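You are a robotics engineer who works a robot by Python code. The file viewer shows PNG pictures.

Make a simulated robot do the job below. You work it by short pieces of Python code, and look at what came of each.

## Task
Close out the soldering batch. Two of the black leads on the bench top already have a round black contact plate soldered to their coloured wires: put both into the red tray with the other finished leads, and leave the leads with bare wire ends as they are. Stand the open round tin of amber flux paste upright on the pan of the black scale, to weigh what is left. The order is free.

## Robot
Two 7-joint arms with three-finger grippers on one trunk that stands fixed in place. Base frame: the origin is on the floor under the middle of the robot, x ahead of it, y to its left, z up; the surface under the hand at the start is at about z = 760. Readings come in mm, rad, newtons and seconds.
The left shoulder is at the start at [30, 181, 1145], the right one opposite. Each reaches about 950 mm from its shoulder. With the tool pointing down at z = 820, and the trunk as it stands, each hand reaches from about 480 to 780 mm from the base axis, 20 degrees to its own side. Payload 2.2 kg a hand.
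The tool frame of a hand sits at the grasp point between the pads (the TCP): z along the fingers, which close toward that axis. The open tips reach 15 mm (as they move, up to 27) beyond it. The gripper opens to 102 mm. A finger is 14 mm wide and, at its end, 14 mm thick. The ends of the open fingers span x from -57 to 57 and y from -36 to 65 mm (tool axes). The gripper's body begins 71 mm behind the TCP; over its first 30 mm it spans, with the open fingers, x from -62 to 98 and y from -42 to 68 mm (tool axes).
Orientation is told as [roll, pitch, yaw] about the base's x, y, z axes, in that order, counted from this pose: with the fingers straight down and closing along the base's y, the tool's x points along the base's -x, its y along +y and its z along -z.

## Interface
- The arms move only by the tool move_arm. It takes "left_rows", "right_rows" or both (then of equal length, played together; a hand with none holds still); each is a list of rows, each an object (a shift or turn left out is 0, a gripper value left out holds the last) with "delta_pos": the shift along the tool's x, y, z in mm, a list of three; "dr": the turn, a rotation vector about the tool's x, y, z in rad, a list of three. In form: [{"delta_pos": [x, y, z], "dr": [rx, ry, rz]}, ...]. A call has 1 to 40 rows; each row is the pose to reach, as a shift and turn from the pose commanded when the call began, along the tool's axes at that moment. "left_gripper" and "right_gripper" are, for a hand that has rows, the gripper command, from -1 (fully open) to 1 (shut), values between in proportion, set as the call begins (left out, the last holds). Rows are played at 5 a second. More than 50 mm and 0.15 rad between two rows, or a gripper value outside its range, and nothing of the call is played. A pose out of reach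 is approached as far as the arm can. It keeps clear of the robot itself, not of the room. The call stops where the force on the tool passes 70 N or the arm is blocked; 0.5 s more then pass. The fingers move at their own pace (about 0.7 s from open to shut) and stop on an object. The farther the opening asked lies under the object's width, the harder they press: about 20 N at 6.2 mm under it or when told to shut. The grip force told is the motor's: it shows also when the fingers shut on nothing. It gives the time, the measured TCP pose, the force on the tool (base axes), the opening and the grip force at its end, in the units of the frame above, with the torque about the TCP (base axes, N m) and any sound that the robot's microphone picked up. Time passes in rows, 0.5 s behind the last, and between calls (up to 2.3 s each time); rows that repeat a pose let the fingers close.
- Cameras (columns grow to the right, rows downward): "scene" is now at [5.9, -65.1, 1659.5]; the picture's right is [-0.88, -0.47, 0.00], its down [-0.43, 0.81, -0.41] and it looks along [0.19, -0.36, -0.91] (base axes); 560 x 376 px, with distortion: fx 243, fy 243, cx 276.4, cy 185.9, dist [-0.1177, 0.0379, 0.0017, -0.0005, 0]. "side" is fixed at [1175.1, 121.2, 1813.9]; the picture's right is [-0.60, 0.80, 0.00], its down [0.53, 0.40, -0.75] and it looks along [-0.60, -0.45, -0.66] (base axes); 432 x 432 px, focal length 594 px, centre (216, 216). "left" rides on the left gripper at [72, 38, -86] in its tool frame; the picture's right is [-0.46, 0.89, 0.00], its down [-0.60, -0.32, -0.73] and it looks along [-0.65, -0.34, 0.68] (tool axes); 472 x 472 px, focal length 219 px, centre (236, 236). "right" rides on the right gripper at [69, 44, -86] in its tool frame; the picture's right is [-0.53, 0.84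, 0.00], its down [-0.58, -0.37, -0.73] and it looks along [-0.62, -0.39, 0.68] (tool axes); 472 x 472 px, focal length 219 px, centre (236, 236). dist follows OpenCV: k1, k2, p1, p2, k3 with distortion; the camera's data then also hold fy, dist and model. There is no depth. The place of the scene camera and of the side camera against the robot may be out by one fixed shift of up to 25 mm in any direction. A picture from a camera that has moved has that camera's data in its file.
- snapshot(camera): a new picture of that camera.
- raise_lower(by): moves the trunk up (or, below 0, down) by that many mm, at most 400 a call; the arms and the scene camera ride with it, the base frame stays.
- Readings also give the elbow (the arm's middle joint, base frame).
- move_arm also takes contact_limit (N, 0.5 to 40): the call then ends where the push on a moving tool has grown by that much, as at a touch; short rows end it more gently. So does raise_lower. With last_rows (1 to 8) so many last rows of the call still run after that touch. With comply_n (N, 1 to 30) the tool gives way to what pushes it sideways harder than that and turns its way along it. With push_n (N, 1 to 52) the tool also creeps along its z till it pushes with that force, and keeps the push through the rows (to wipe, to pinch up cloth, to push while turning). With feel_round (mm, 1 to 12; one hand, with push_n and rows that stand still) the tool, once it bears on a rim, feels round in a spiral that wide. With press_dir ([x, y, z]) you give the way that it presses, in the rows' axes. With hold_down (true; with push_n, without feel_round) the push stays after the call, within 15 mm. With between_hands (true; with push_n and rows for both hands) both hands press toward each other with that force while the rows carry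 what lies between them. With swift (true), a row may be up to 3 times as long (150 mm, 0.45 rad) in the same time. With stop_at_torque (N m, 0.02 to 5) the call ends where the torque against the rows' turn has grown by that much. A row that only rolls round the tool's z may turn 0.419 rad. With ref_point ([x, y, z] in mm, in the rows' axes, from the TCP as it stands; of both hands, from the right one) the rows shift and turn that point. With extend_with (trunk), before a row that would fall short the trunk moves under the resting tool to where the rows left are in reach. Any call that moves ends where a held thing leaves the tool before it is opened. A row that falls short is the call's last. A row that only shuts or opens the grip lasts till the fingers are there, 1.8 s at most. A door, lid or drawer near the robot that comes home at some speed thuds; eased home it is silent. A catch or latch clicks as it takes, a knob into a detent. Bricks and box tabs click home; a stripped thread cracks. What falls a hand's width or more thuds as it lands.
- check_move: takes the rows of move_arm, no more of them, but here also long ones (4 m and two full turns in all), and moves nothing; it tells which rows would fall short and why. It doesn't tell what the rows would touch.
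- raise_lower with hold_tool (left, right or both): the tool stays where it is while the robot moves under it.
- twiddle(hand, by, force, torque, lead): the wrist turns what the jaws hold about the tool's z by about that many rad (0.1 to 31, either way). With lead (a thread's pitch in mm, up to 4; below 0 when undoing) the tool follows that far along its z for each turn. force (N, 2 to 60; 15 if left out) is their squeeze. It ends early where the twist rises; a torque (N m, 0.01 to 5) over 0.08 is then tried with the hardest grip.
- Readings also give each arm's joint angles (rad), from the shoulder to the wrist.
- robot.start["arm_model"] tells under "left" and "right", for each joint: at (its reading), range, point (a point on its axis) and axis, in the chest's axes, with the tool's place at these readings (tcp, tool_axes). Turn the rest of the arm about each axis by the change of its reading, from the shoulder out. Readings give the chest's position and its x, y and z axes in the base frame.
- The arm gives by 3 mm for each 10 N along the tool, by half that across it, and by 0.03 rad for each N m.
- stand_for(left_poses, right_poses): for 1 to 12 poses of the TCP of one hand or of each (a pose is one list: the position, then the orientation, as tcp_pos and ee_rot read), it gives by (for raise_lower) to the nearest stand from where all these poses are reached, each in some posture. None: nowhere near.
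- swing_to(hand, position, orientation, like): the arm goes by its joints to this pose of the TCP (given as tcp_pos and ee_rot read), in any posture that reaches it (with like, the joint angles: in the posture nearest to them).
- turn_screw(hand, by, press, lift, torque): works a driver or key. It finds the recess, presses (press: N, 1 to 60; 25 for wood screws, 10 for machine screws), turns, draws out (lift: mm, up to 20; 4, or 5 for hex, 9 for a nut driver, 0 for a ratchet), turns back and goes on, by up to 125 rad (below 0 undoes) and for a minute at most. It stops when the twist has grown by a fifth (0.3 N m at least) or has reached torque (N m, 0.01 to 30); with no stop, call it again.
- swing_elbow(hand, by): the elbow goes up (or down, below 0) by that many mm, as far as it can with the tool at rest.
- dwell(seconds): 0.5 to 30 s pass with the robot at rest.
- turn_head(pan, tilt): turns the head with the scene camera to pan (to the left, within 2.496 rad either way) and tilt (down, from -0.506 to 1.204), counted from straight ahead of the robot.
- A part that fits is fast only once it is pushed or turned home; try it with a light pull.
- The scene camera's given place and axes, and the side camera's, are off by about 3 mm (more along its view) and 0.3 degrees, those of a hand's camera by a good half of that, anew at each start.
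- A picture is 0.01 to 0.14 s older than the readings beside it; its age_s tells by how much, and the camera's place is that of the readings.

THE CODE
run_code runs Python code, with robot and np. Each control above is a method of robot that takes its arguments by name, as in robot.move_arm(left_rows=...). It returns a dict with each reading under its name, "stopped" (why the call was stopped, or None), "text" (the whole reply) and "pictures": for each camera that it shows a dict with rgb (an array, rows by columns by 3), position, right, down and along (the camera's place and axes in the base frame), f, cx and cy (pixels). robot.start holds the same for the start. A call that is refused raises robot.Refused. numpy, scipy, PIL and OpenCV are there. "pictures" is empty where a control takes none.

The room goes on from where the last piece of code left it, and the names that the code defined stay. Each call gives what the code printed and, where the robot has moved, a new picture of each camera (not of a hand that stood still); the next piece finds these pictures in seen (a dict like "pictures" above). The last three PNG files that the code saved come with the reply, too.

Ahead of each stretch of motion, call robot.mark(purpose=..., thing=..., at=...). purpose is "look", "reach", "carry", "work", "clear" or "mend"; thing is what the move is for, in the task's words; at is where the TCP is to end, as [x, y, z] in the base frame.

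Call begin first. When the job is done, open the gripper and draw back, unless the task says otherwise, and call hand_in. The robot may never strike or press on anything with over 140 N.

Request:
begin()

```text
The code runs in /workdir/runs/start0.
clock: 0.0
left_tcp_pos: [487.2, -87.6, 1010.6]
left_ee_rot: [0.001, 0.0, -0.002]
left_force: [-1.4, 0.0, -0.8]
left_ft_torque: [-0.01, 0.06, -0.01]
left_gripper_width: 100.1
left_finger_force: 0.0
left_joint angles: [-0.555, 0.585, 0.377, 1.456, -0.367, 0.946, 0.805]
left_elbow: [267.5, 121.8, 1414.4]
right_tcp_pos: [40.0, -611.7, 1097.9]
right_ee_rot: [-0.001, 0.0, 0.001]
right_force: [-0.1, 0.4, 0.3]
right_ft_torque: [0.04, -0.01, -0.01]
right_gripper_width: 99.7
right_finger_force: 0.0
right_joint angles: [1.548, -0.26, 0.272, 1.805, -0.009, 0.972, -1.545]
right_elbow: [30.1, -299.0, 1493.7]
trunk travel left (down, up): [-230.0, 310.0]
chest position: [2.7, -3.2, 1143.7]
chest axes: [[1.0, -0.0004, -0.0018], [0.0004, 1.0, 0.0019], [0.0018, -0.0019, 1.0]]
head pan, tilt: [-1.084, 1.145]
at 0 s; pictures: scene, right, left, side
```

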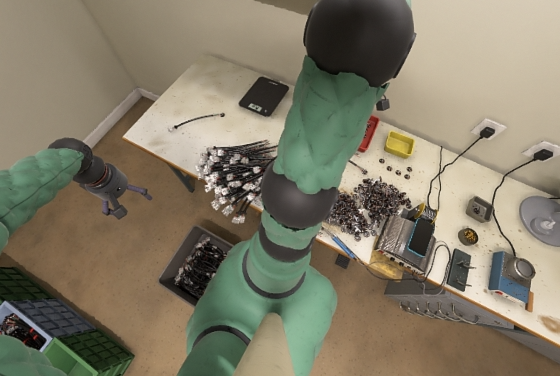

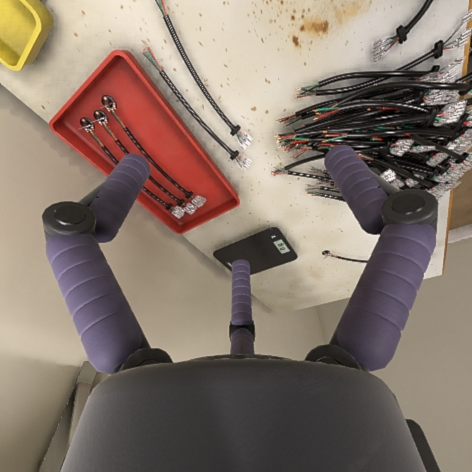

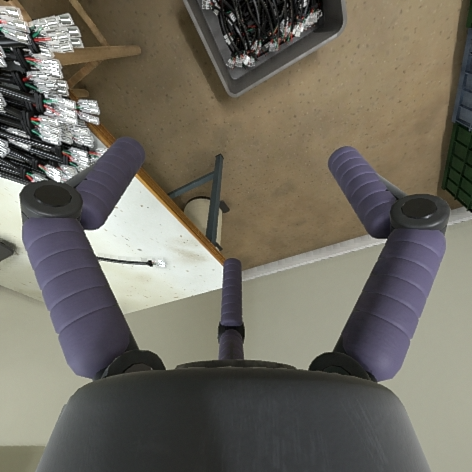

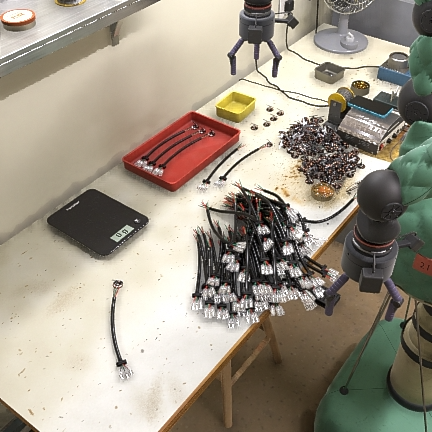

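```python
import numpy as np, cv2
from PIL import Image
st=robot.start
print(st.keys())
for k,v in st['pictures'].items():
    print(k,{a:(b if a!='rgb' else b.shape) for a,b in v.items()})
def save(pic,name,crop=None,s=3):
    im=pic['rgb'] if isinstance(pic,dict) else pic
    if crop: x0,y0,x1,y1=crop; im=im[y0:y1,x0:x1]
    im=cv2.resize(np.ascontiguousarray(im),None,fx=s,fy=s,interpolation=cv2.INTER_CUBIC)
    Image.fromarray(im).save(name)
P0=st['pictures']
save(P0['side'],'side.png',s=3)
save(P0['scene'],'scene.png',s=3)
save(P0['right'],'right.png',s=3)
print(st['arm_model'])
```

```text
dict_keys(['stopped', 'text', 'clock', 'left_tcp_pos', 'left_ee_rot', 'left_force', 'left_ft_torque', 'left_gripper_width', 'left_finger_force', 'left_joint angles', 'left_elbow', 'right_tcp_pos', 'right_ee_rot', 'right_force', 'right_ft_torque', 'right_gripper_width', 'right_finger_force', 'right_joint angles', 'right_elbow', 'trunk travel left (down, up)', 'chest position', 'chest axes', 'head pan, tilt', 'pictures', 'arm_model'])
scene {'position': array([   5.9,  -65.1, 1659.5]), 'right': array([-8.836e-01, -4.683e-01,  7.000e-04]), 'down': array([-0.4274,  0.8057, -0.4101]), 'along': array([ 0.1915, -0.3627, -0.912 ]), 'f': 243.0, 'cx': 276.4, 'cy': 185.9, 'fy': 243.0, 'dist': array([-0.1177,  0.0379,  0.0017, -0.0005,  0.    ]), 'model': 'radial', 'age_s': 0.036, 'rgb': (376, 560, 3)}
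right {'position': array([ -28.1, -565.9, 1186.1]), 'right': array([ 5.338e-01,  8.456e-01, -1.000e-04]), 'down': array([ 0.5781, -0.3648,  0.73  ]), 'along': array([ 0.6172, -0.3896, -0.6835]), 'f': 218.6, 'cx': 236.0, 'cy': 236.0, 'age_s': 0.048, 'rgb': (472, 472, 3)}
left {'position': array([ 417.4,  -49.4, 1097.6]), 'right': array([4.655e-01, 8.850e-01, 2.000e-04]), 'down': array([ 0.6058, -0.3189,  0.729 ]), 'along': array([ 0.6452, -0.3393, -0.6846]), 'f': 218.6, 'cx': 236.0, 'cy': 236.0, 'age_s': 0.029, 'rgb': (472, 472, 3)}
side {'position': array([1175.1,  121.2, 1813.9]), 'right': array([-0.5996,  0.8003,  0.    ]), 'down': array([ 0.5318,  0.3984, -0.7473]), 'along': array([-0.5981, -0.4481, -0.6645]), 'f': 593.5, 'cx': 216.0, 'cy': 216.0, 'age_s': 0.11, 'rgb': (432, 432, 3)}
{'left': {'at': [-0.55571, 0.58434, 0.37717, 1.45613, -0.366, 0.94597, 0.80372], 'range': [[-2.25147, 2.25147], [-1.46608, 2.05949], [-0.45379, 1.65806], [0.03491, 2.56563], [-2.86234, 2.86234], [-2.00713, 2.00713], [-3.00197, 3.00197]], 'point': [[28.2, 125.7, -156.2], [27.9, 183.4, 1.0], [115.3, 186.1, 166.6], [264.0, 125.5, 270.0], [350.5, 55.2, 234.5], [483.0, -82.6, 97.8], [483.2, -82.8, 27.8]], 'axis': [[-0.0017, 0.3447, 0.9387], [0.5281, 0.7975, -0.2918], [0.5281, 0.7975, -0.2918], [0.5281, 0.7975, -0.2918], [-0.5638, 0.5862, 0.5818], [0.7204, 0.6936, -0.0008], [-0.0021, 0.0033, 1.0]], 'slides': [False, False, False, False, False, False, False], 'tcp': [483.5, -83.3, -130.7], 'tool_axes': [[-1.0, 0.0005, -0.0021], [0.0005, 1.0, -0.0033], [0.0021, -0.0033, -1.0]]}, 'right': {'at': [1.54741, -0.25918, 0.27314, 1.80397, -0.00873, 0.97285, -1.54392], 'range': [[-2.25147, 2.25147], [-1.46608, 2.05949], [-0.45379, 1.65806], [0.03491, 2.56563], [-2.86234, 2.86234], [-2.00713, 2.00713], [-3.00197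, 3.00197]], 'point': [[28.2, -122.0, -155.7], [27.9, -179.1, 1.7], [26.4, -195.7, 188.2], [27.1, -297.6, 349.8], [29.9, -410.4, 319.3], [35.4, -605.0, 187.6], [35.6, -605.2, 117.6]], 'axis': [[0.0017, 0.3411, -0.94], [0.9997, 0.0219, 0.0098], [0.9997, 0.0219, 0.0098], [0.9997, 0.0219, 0.0098], [0.0237, -0.8278, -0.5605], [0.9997, 0.0269, 0.0025], [0.0026, -0.003, -1.0]], 'slides': [False, False, False, False, False, False, False], 'tcp': [36.0, -605.7, -40.9], 'tool_axes': [[-1.0, 0.0001, -0.0026], [0.0001, 1.0, -0.003], [0.0026, -0.003, -1.0]]}}
at 0 s; pictures: side.png, scene.png, right.png
```

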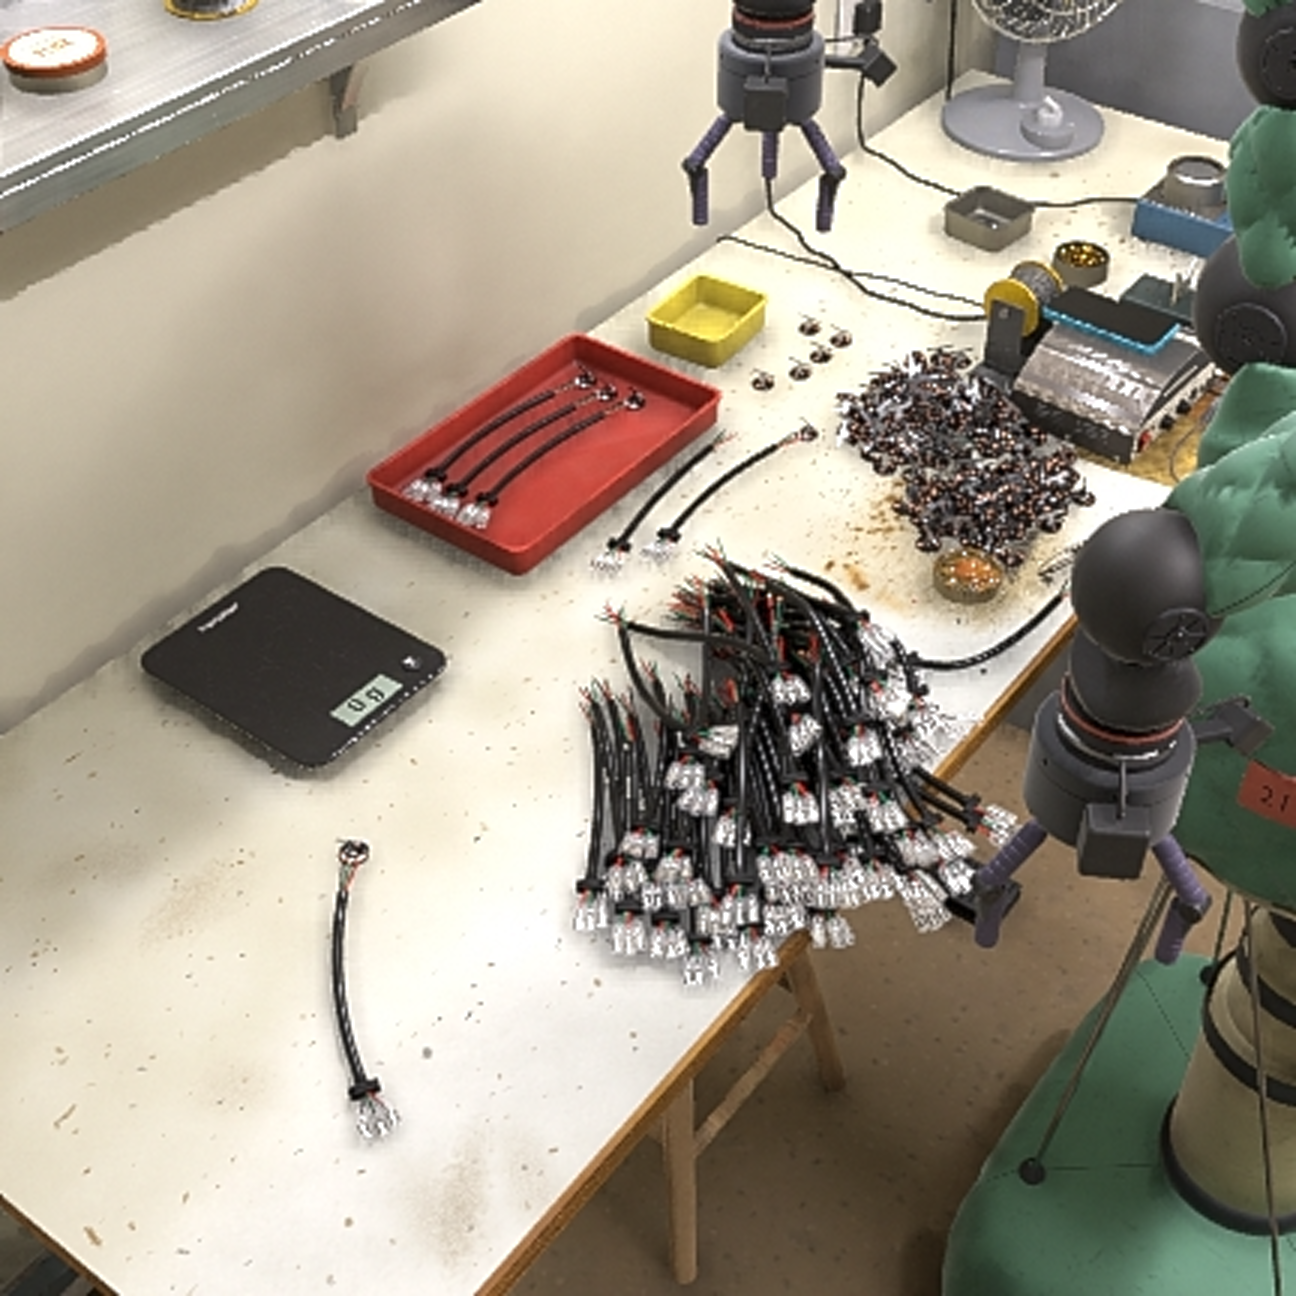

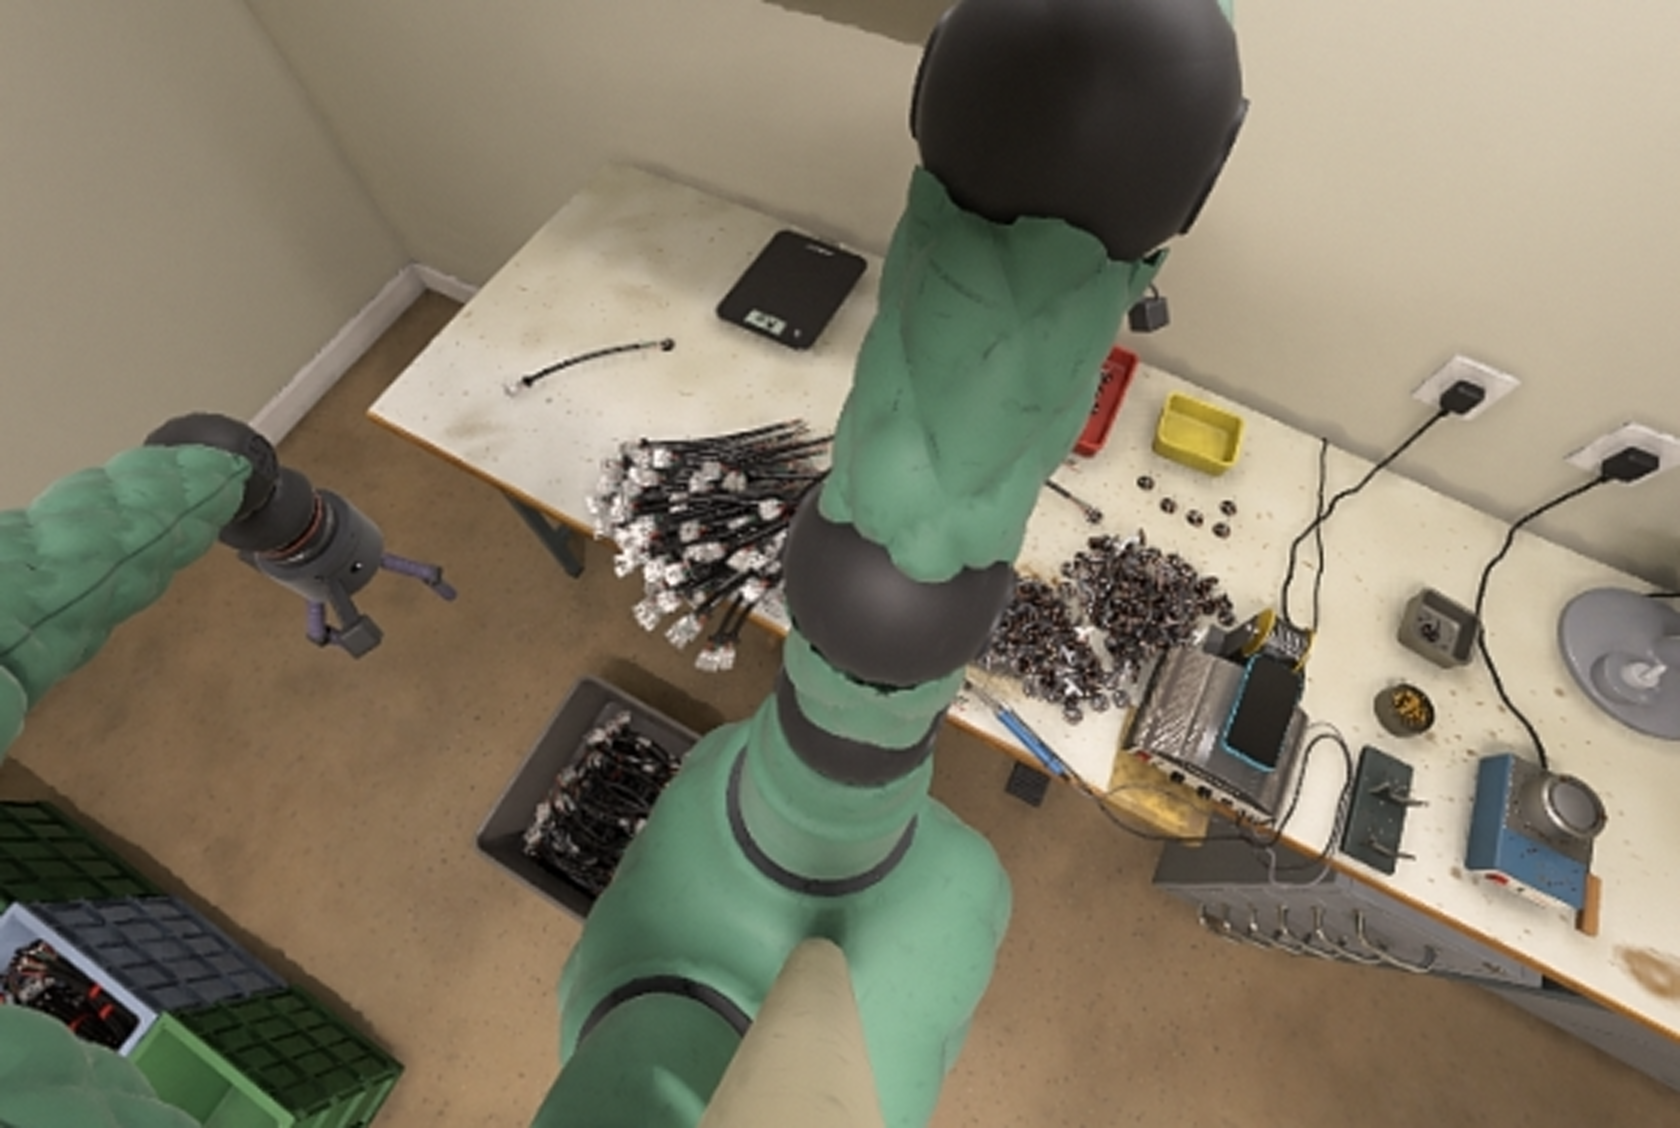

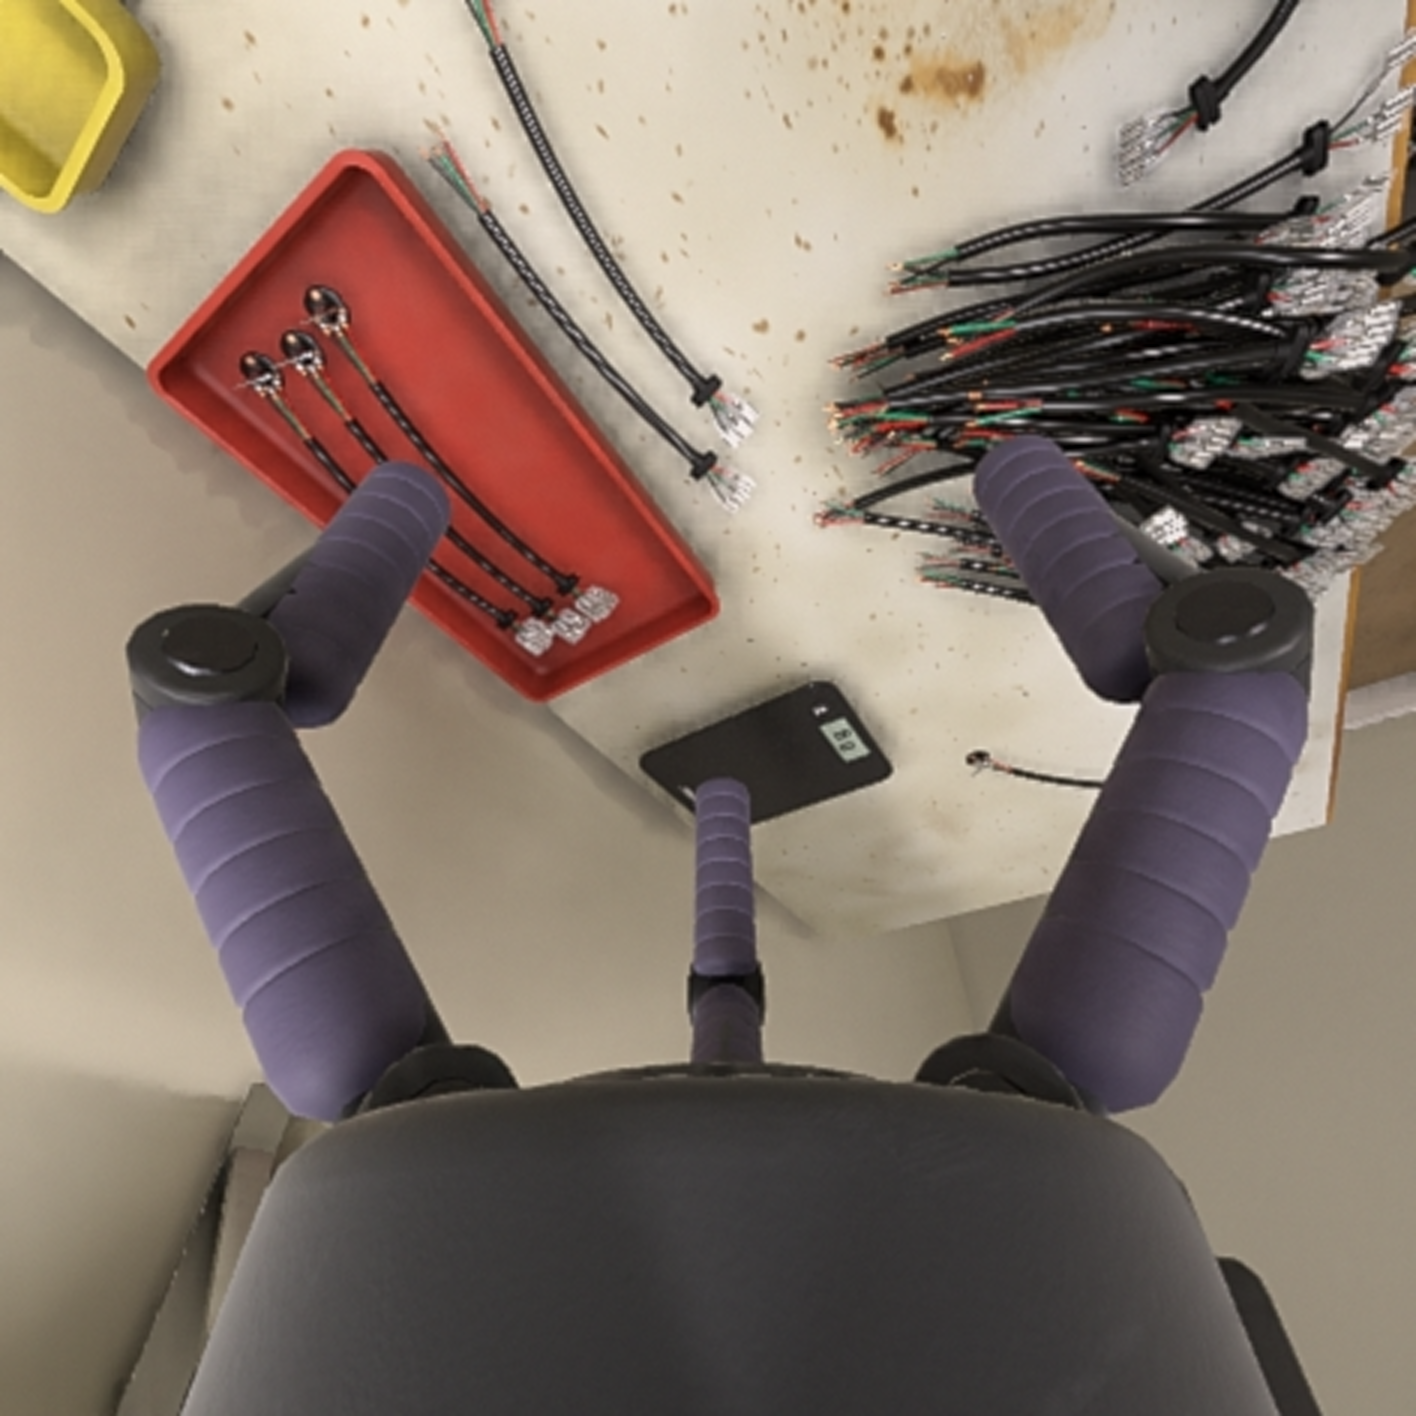

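```python
def ray(p,u,v):
    if 'dist' in p:
        K=np.array([[p['f'],0,p['cx']],[0,p.get('fy',p['f']),p['cy']],[0,0,1.]])
        x,y=cv2.undistortPointsIter(np.array([[[u,v]]],float),K,np.array(p['dist'],float),None,None,(3,100,1e-9))[0,0]
    else:
        x=(u-p['cx'])/p['f']; y=(v-p['cy'])/p['f']
    d=x*np.array(p['right'])+y*np.array(p['down'])+np.array(p['along'])
    return np.array(p['position'],float),d/np.linalg.norm(d)
def onz(p,u,v,z=760):
    o,d=ray(p,u,v); return o+d*(z-o[2])/d[2]
def proj(p,X):
    X=np.atleast_2d(np.array(X,float))-p['position']
    c=np.stack([X@p['right'],X@p['down'],X@p['along']],1)
    if 'dist' in p:
        K=np.array([[p['f'],0,p['cx']],[0,p.get('fy',p['f']),p['cy']],[0,0,1.]])
        return cv2.projectPoints(c,np.zeros(3),np.zeros(3),K,np.array(p['dist'],float))[0][:,0]
    return np.stack([p['cx']+p['f']*c[:,0]/c[:,2],p['cy']+p['f']*c[:,1]/c[:,2]],1)
def tri(obs):
    A=np.zeros((3,3));b=np.zeros(3);R=[]
    for p,u,v in obs:
        o,d=ray(p,u,v);M=np.eye(3)-np.outer(d,d);A+=M;b+=M@o;R.append((o,M))
    X=np.linalg.solve(A,b)
    return X.round(1),[round(float(np.linalg.norm(M@(X-o))),1) for o,M in R]
np.set_printoptions(suppress=True,precision=3)
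def s3(u,v): return ((u+.5)/3-.5,(v+.5)/3-.5)
S,C,Rr,L=P0['side'],P0['scene'],P0['right'],P0['left']
print('plateA',tri([(S,*s3(352,852)),(C,*s3(667,345)),(Rr,*s3(978,760))]))
print('grommetA',tri([(S,*s3(365,1088)),(C,*s3(527,381)),(L,151,263)]))
print('plateB',tri([(S,*s3(806,433)),(C,*s3(1094,515))]))
print('gromB',tri([(S,*s3(668,537)),(Rr,*s3(707,390))]))
print('gromBare',tri([(S,*s3(620,547)),(Rr,*s3(703,464))]))
print('disp',tri([(S,*s3(367,698)),(C,*s3(765,322)),(Rr,*s3(843,740))]))
for n,p,u,v in [('plateA',S,352,852),('plateA',C,667,345),('plateA',Rr,978,760),('gA',S,365,1088),('gA',C,527,381),('gA',L,151*3+1,263*3+1),('plateB',S,806,433),('plateB',C,1094,515),('gB',S,668,537),('gB',Rr,707,390),('tin',S,968,585)]:
    print(n,onz(p,*s3(u,v),764))
save(P0['left'],'left.png',s=3)
save(P0['side'],'side2.png',crop=(180,100,380,260),s=7)
save(P0['side'],'side3.png',crop=(30,170,200,400),s=6)
```

```text
plateA (array([ 573.7, -616.9,  774.2]), [5.6, 12.7, 13.5])
grommetA (array([ 725.6, -457.3,  777.4]), [5.0, 13.4, 14.5])
plateB (array([ -99.2, -637.1,  791.7]), [0.2, 0.2])
gromB (array([ 104.9, -653.8,  778.2]), [3.8, 3.8])
gromBare (array([ 143.3, -681.4,  777. ]), [3.9, 3.9])
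disp (array([ 451.9, -715. ,  790.8]), [6.0, 13.4, 14.0])
plateA [ 562.484 -629.669  764.   ]
plateA [ 595.592 -628.032  764.   ]
plateA [ 565.289 -613.793  764.   ]
gA [ 715.757 -469.491  764.   ]
gA [ 754.235 -468.688  764.   ]
gA [ 719.798 -454.907  764.   ]
plateB [-133.952 -657.958  764.   ]
plateB [-102.603 -655.203  764.   ]
gB [  90.415 -668.778  764.   ]
gB [ 107.792 -653.169  764.   ]
tin [ -18.055 -404.107  764.   ]
at 0 s; pictures: left.png, side2.png, side3.png
```

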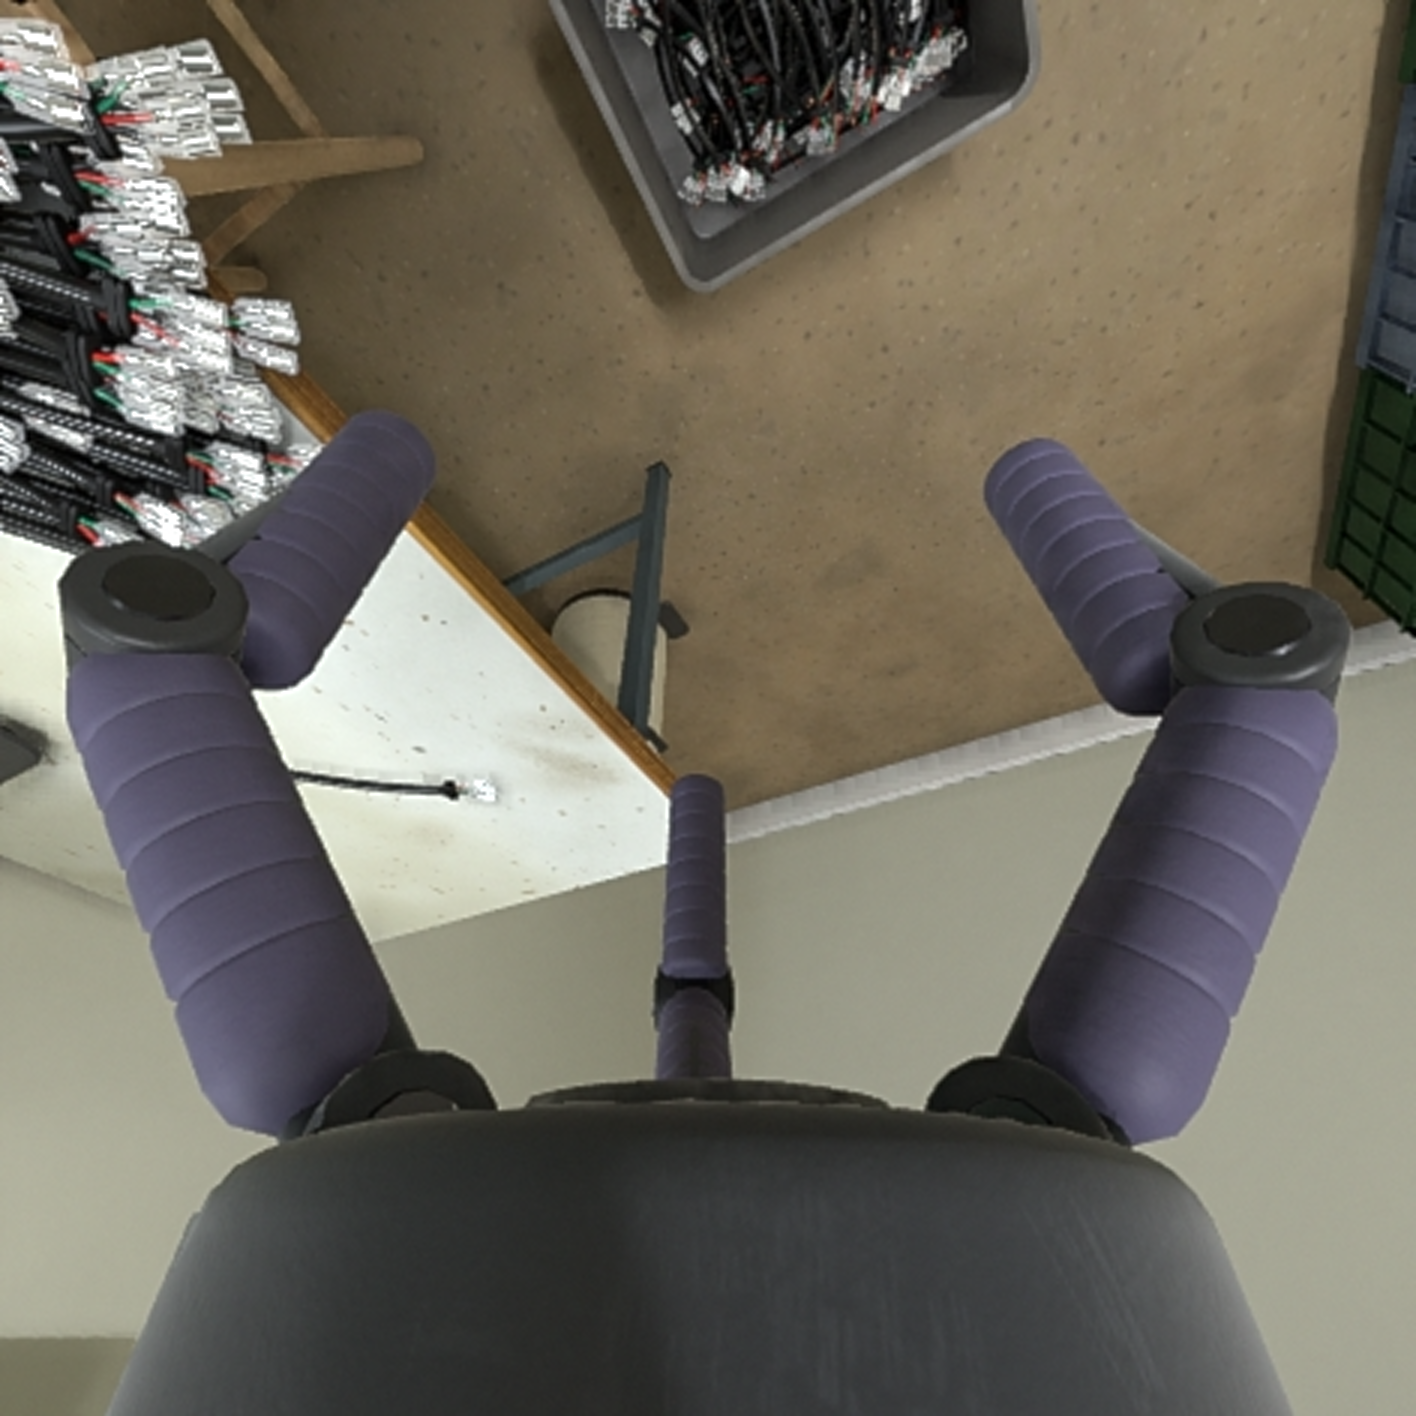

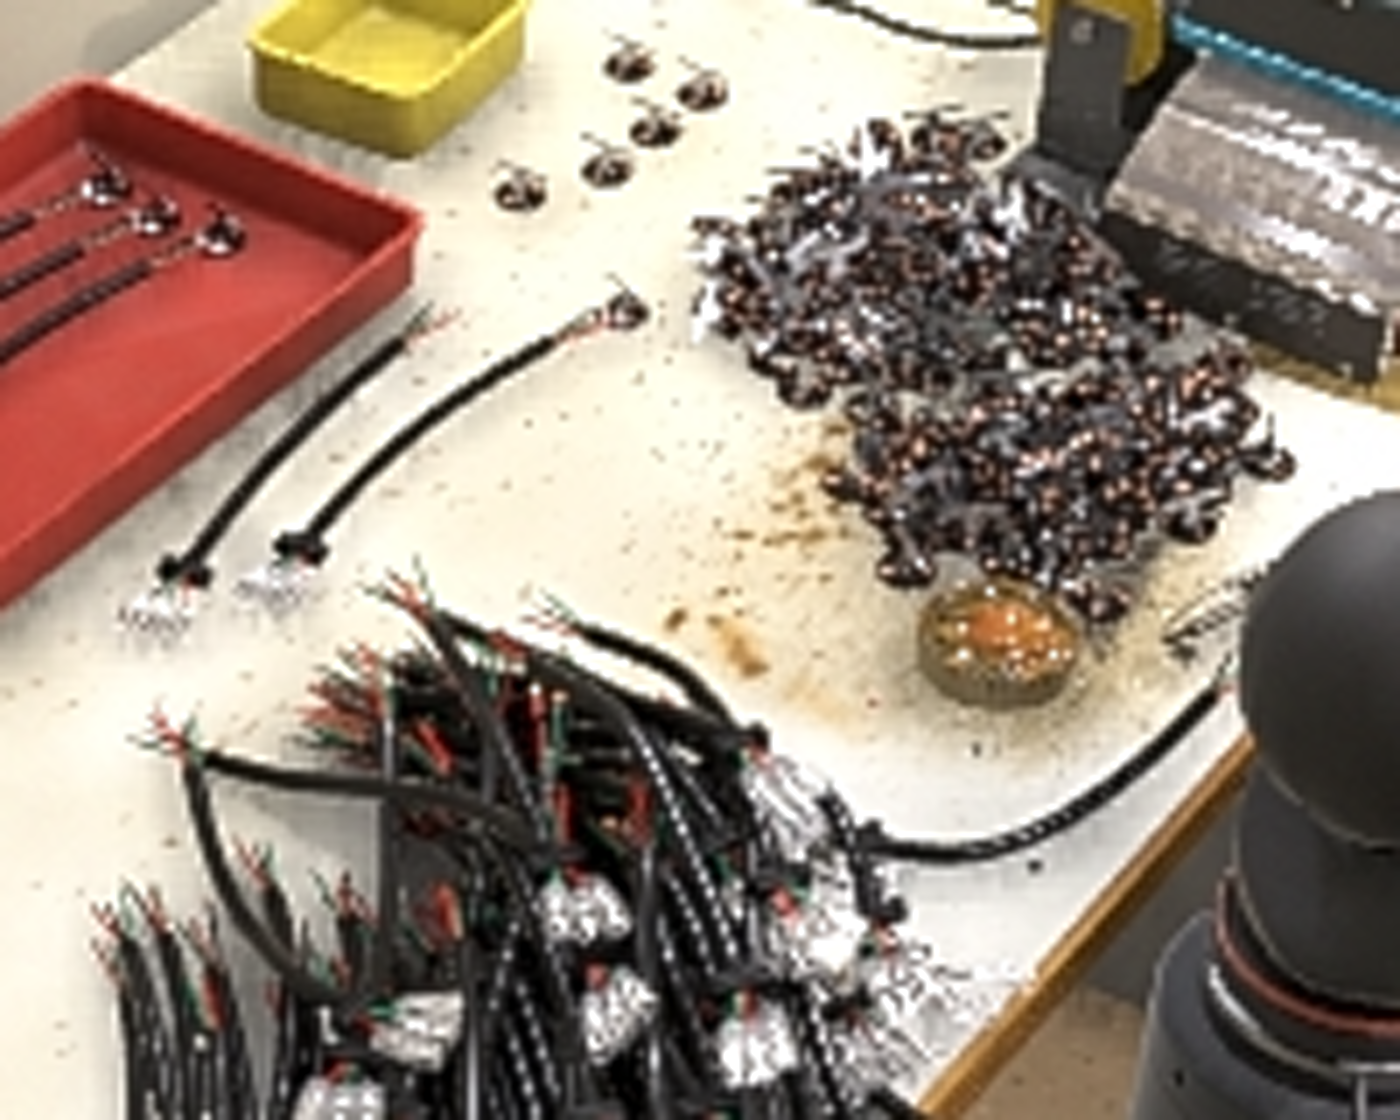

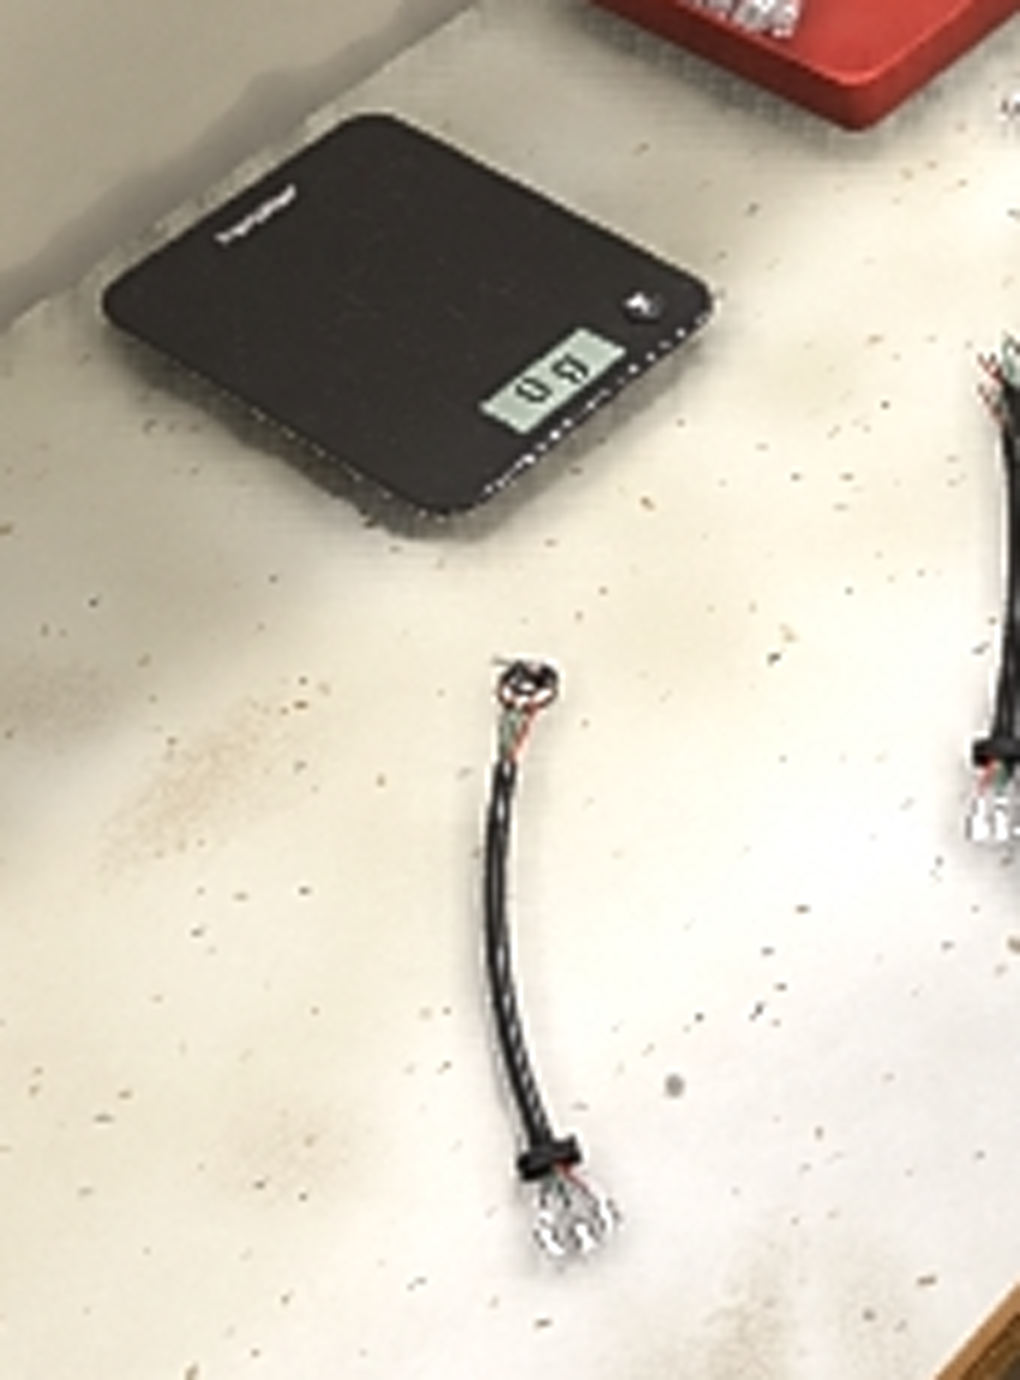

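```python
def avg(cam,n=6):
    ps=[robot.snapshot(camera=cam) for _ in range(n)]
    ps=[p['pictures'][cam] for p in ps]
    q=dict(ps[-1]); q['rgb']=np.mean([p['rgb'].astype(float) for p in ps],0).round().astype(np.uint8)
    return q
def grid(pic,name,crop,s=6,step=10,pts=None):
    x0,y0,x1,y1=crop
    im=cv2.resize(np.ascontiguousarray(pic['rgb'][y0:y1,x0:x1]),None,fx=s,fy=s,interpolation=cv2.INTER_CUBIC)
    for x in range((x0//step+1)*step,x1,step):
        X=int((x-x0+.5)*s); cv2.line(im,(X,0),(X,8),(0,0,255),1); cv2.putText(im,str(x),(X-12,20),0,0.38,(0,0,255),1)
    for y in range((y0//step+1)*step,y1,step):
        Y=int((y-y0+.5)*s); cv2.line(im,(0,Y),(8,Y),(0,0,255),1); cv2.putText(im,str(y),(10,Y+4),0,0.38,(0,0,255),1)
    if pts is not None:
        for u,v in pts: cv2.circle(im,(int((u-x0+.5)*s),int((v-y0+.5)*s)),2,(0,255,255),-1)
    Image.fromarray(im).save(name)
from scipy.optimize import least_squares
F={
'plateA':([('S',352,852),('C',667,345),('R',978,760)],764),
'gA':([('S',365,1088),('C',527,381),('L',452,790)],766),
'plateB':([('S',806,433),('C',1094,515)],764),
'gB':([('S',668,535),('R',707,390)],766),
'gBare':([('S',619,545),('R',703,464)],766),
'disp':([('S',367,700),('C',765,322),('R',843,740)],None),
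'btn':([('S',410,661),('C',797,332),('R',821,711)],None),
'p1':([('S',763,381),('C',1145,483)],764),
'p2':([('S',800,372),('C',1168,505)],764),
'p3':([('S',821,354),('C',1194,518)],764),
'p4':([('S',841,339),('C',1221,530)],764),
'p5':([('S',810,327),('C',1228,507)],764),
't1':([('S',634,401),('R',324,306)],None),
't2':([('S',605,394),('R',300,350)],None),
't3':([('S',584,380),('R',260,372)],None),
'tg1':([('S',487,498),('R',566,586)],None),
'corner':([('C',369,413),('R',1333,822)],760),
'stain':([('S',830,565),('R',886,121)],760),
'spot':([('S',427,1052),('L',419,748)],760),
}
cams={'S':S,'C':C,'R':Rr,'L':L}
from scipy.spatial.transform import Rotation as Rot
def adj(p,t,r=(0,0,0)):
    q=dict(p);M=Rot.from_rotvec(r).as_matrix()
    q['position']=p['position']+np.array(t)
    for k in('right','down','along'):q[k]=M@p[k]
    return q
names=list(F)
X0=[tri([(cams[c],*s3(u,v)) for c,u,v in F[n][0]])[0] for n in names]
def res(x):
    cs={c:adj(cams[c],x[6*i:6*i+3],x[6*i+3:6*i+6]) for i,c in enumerate('SCRL')}
    r=[]
    for i,c in enumerate('SCRL'):
        r+=list(x[6*i:6*i+3]/(14 if i<2 else 1.5))+list(x[6*i+3:6*i+6]/(0.004 if i<2 else 0.0025))
    r.append(x[24]/8)
    for j,n in enumerate(names):
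        X=x[25+3*j:28+3*j]
        for c,u,v in F[n][0]: r+=list((proj(cs[c],X)[0]-s3(u,v))/0.5)
        if F[n][1]: r.append((X[2]-F[n][1]-x[24])/1.5)
    return np.array(r)
sol=least_squares(res,np.r_[np.zeros(25),np.ravel(X0)],loss='soft_l1',x_scale='jac')
x=sol.x
print(x[:24].reshape(4,6),x[24],np.sqrt(np.mean(sol.fun**2)))
for j,n in enumerate(names):print(n,x[25+3*j:28+3*j])
cal={c:x[6*i:6*i+6].copy() for i,c in enumerate('SCRL')}
S1=adj(S,cal['S'][:3],cal['S'][3:]);C1=adj(C,cal['C'][:3],cal['C'][3:])
print('back edge',[onz(S1,*s3(u,v),760) for u,v in[(0,738),(330,510),(640,295)]],[onz(C1,*s3(u,v),760) for u,v in[(620,163),(1325,440)]])
print('front edge',[onz(S1,*s3(u,v),760) for u,v in[(480,1290),(1070,618)]])
def ony(p,u,v,y):
    o,d=ray(p,u,v); return o+d*(y-o[1])/d[1]
print('bracket',ony(S1,*s3(340,138),-900))
for y in(-700,-750,-800,-900): print(y,ony(S1,*s3(0,205),y),ony(S1,*s3(440,0),y))
```

```text
[[ -6.355  -1.431 -22.588   0.     -0.001   0.   ]
 [-11.226  -0.524 -21.686  -0.      0.003   0.002]
 [ -0.199  -0.086   0.19   -0.      0.     -0.001]
 [  0.375   0.108   0.175  -0.     -0.001   0.   ]] -2.7067352299566134 0.3327506318596155
plateA [ 569.855 -615.552  761.043]
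gA [ 721.007 -457.754  763.241]
plateB [-112.678 -643.841  760.889]
gB [ 107.806 -653.834  763.309]
gBare [ 146.946 -681.82   763.203]
disp [ 448.789 -714.211  775.235]
btn [ 394.947 -714.009  780.06 ]
p1 [-162.534 -729.825  761.473]
p2 [-202.304 -710.056  761.076]
p3 [-242.644 -709.556  761.51 ]
p4 [-282.464 -709.577  761.206]
p5 [-282.428 -749.867  761.389]
t1 [ -47.692 -811.967  765.873]
t2 [ -41.167 -845.02   765.024]
t3 [ -46.64  -876.183  766.405]
tg1 [ 170.772 -823.013  768.923]
corner [ 913.427 -297.158  757.588]
stain [  49.516 -513.004  757.647]
spot [ 670.835 -447.431  757.145]
back edge [array([ 652.452, -936.724,  760.   ]), array([ 266.528, -937.718,  760.   ]), array([-227.149, -940.054,  760.   ])] [array([ 896.273, -939.221,  760.   ]), array([-392.277, -943.507,  760.   ])]
front edge [array([ 784.234, -300.207,  760.   ]), array([ -13.453, -300.271,  760.   ])]
bracket [ 229.772 -900.    1135.304]
-700 [ 669.342 -700.    1323.214] [ 309.099 -700.    1322.16 ]
-750 [ 638.882 -750.    1294.663] [ 256.666 -750.    1293.545]
-800 [ 608.422 -800.    1266.113] [ 204.234 -800.    1264.93 ]
-900 [ 547.502 -900.    1209.011] [  99.37 -900.   1207.7 ]
at 0 s; pictures: none, as the robot has not moved
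```

```python
for y in(-700,-750,-800,-850): print(y,ony(C1,*s3(765,0),y),ony(C1,*s3(920,43),y),ony(Rr,*s3(250,1085),y))
print('tray rim',[onz(S1,*s3(u,v),790) for u,v in[(366,478),(578,333),(722,392),(521,553)]])
print('tray tri',tri([(S1,*s3(720,393)),(Rr,*s3(360,150))]),tri([(S1,*s3(521,551)),(Rr,*s3(717,610))]),tri([(S1,*s3(368,478)),(Rr,*s3(538,700))]),tri([(S1,*s3(578,335)),(Rr,*s3(150,378))]))
print('scale',[onz(S1,*s3(u,v),777) for u,v in[(135,660),(275,560),(452,658),(312,772)]])
print('scale',[onz(C1,*s3(u,v),777) for u,v in[(782,226),(872,260),(806,352),(712,312)]])
print('leadB R',[onz(Rr,*s3(u,v),762) for u,v in[(498,48),(522,108),(548,168),(580,222),(615,280),(660,340),(707,390)]])
print('bare R',[onz(Rr,*s3(u,v),762) for u,v in[(435,150),(484,215),(520,270),(565,326),(610,375),(655,420),(703,464)]])
print('leadA S',[onz(S1,*s3(u,v),762) for u,v in[(352,852),(343,892),(338,940),(339,990),(348,1040),(363,1088),(378,1135)]])
print('tin',[onz(S1,*s3(u,v),780) for u,v in[(934,572),(1003,572),(968,548),(968,593)]])
grid(Rr,'a.png',(40,320,160,472),s=6)
grid(S1,'b.png',(0,0,200,100),s=6)
grid(S1,'c.png',(295,165,365,230),s=16,step=5)
```

```text
-700 [ 401.102 -700.    1263.549] [ 239.512 -700.    1265.247] [  36.668 -700.    1156.265]
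-750 [ 433.136 -750.    1234.051] [ 258.809 -750.    1235.882] [  60.817 -750.    1145.141]
-800 [ 465.17  -800.    1204.552] [ 278.107 -800.    1206.517] [  84.966 -800.    1134.017]
-850 [ 497.203 -850.    1175.053] [ 297.404 -850.    1177.152] [ 109.116 -850.    1122.893]
tray rim [array([ 236.397, -914.94 ,  790.   ]), array([ -85.49 , -914.858,  790.   ]), array([ -85.171, -729.008,  790.   ]), array([ 235.663, -724.368,  790.   ])]
tray tri (array([ -75.7, -724.5,  795.4]), [0.4, 0.4]) (array([ 236.5, -724.9,  793.6]), [1.3, 1.3]) (array([ 238.5, -909.4,  793.2]), [0.5, 0.5]) (array([ -76.2, -908.3,  795.6]), [1.1, 1.1])
scale [array([ 532.018, -904.561,  777.   ]), array([ 365.073, -907.433,  777.   ]), array([ 368.538, -690.459,  777.   ]), array([ 536.811, -689.38 ,  777.   ])]
scale [array([ 532.866, -910.591,  777.   ]), array([ 363.75 , -910.157,  777.   ]), array([ 364.921, -690.297,  777.   ]), array([ 533.135, -692.18 ,  777.   ])]
leadB R [array([ -69.107, -653.745,  762.   ]), array([ -48.421, -658.845,  762.   ]), array([ -25.049, -663.624,  762.   ]), array([   0.586, -664.533,  762.   ]), array([  31.264, -665.317,  762.   ]), array([  69.582, -661.832,  762.   ]), array([ 108.436, -653.583,  762.   ])]
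bare R [array([ -60.125, -706.199,  762.   ]), array([ -28.586, -705.136,  762.   ]), array([  -0.467, -706.682,  762.   ]), array([  33.946, -704.32 ,  762.   ]), array([  69.233, -699.109,  762.   ]), array([ 106.273, -691.826,  762.   ]), array([ 147.686, -681.681,  762.   ])]
leadA S [array([ 570.478, -615.411,  762.   ]), array([ 603.674, -592.752,  762.   ]), array([ 639.09 , -563.427,  762.   ]), array([ 671.444, -530.878,  762.   ]), array([ 698.819, -495.51 ,  762.   ]), array([ 721.233, -459.735,  762.   ]), array([ 742.049, -426.144,  762.   ])]
tin [array([  25.283, -418.741,  780.   ]), array([ -11.797, -369.21 ,  780.   ]), array([ -23.394, -411.356,  780.   ]), array([  32.834, -379.877,  780.   ])]
at 0 s; pictures: a.png, b.png, c.png
```

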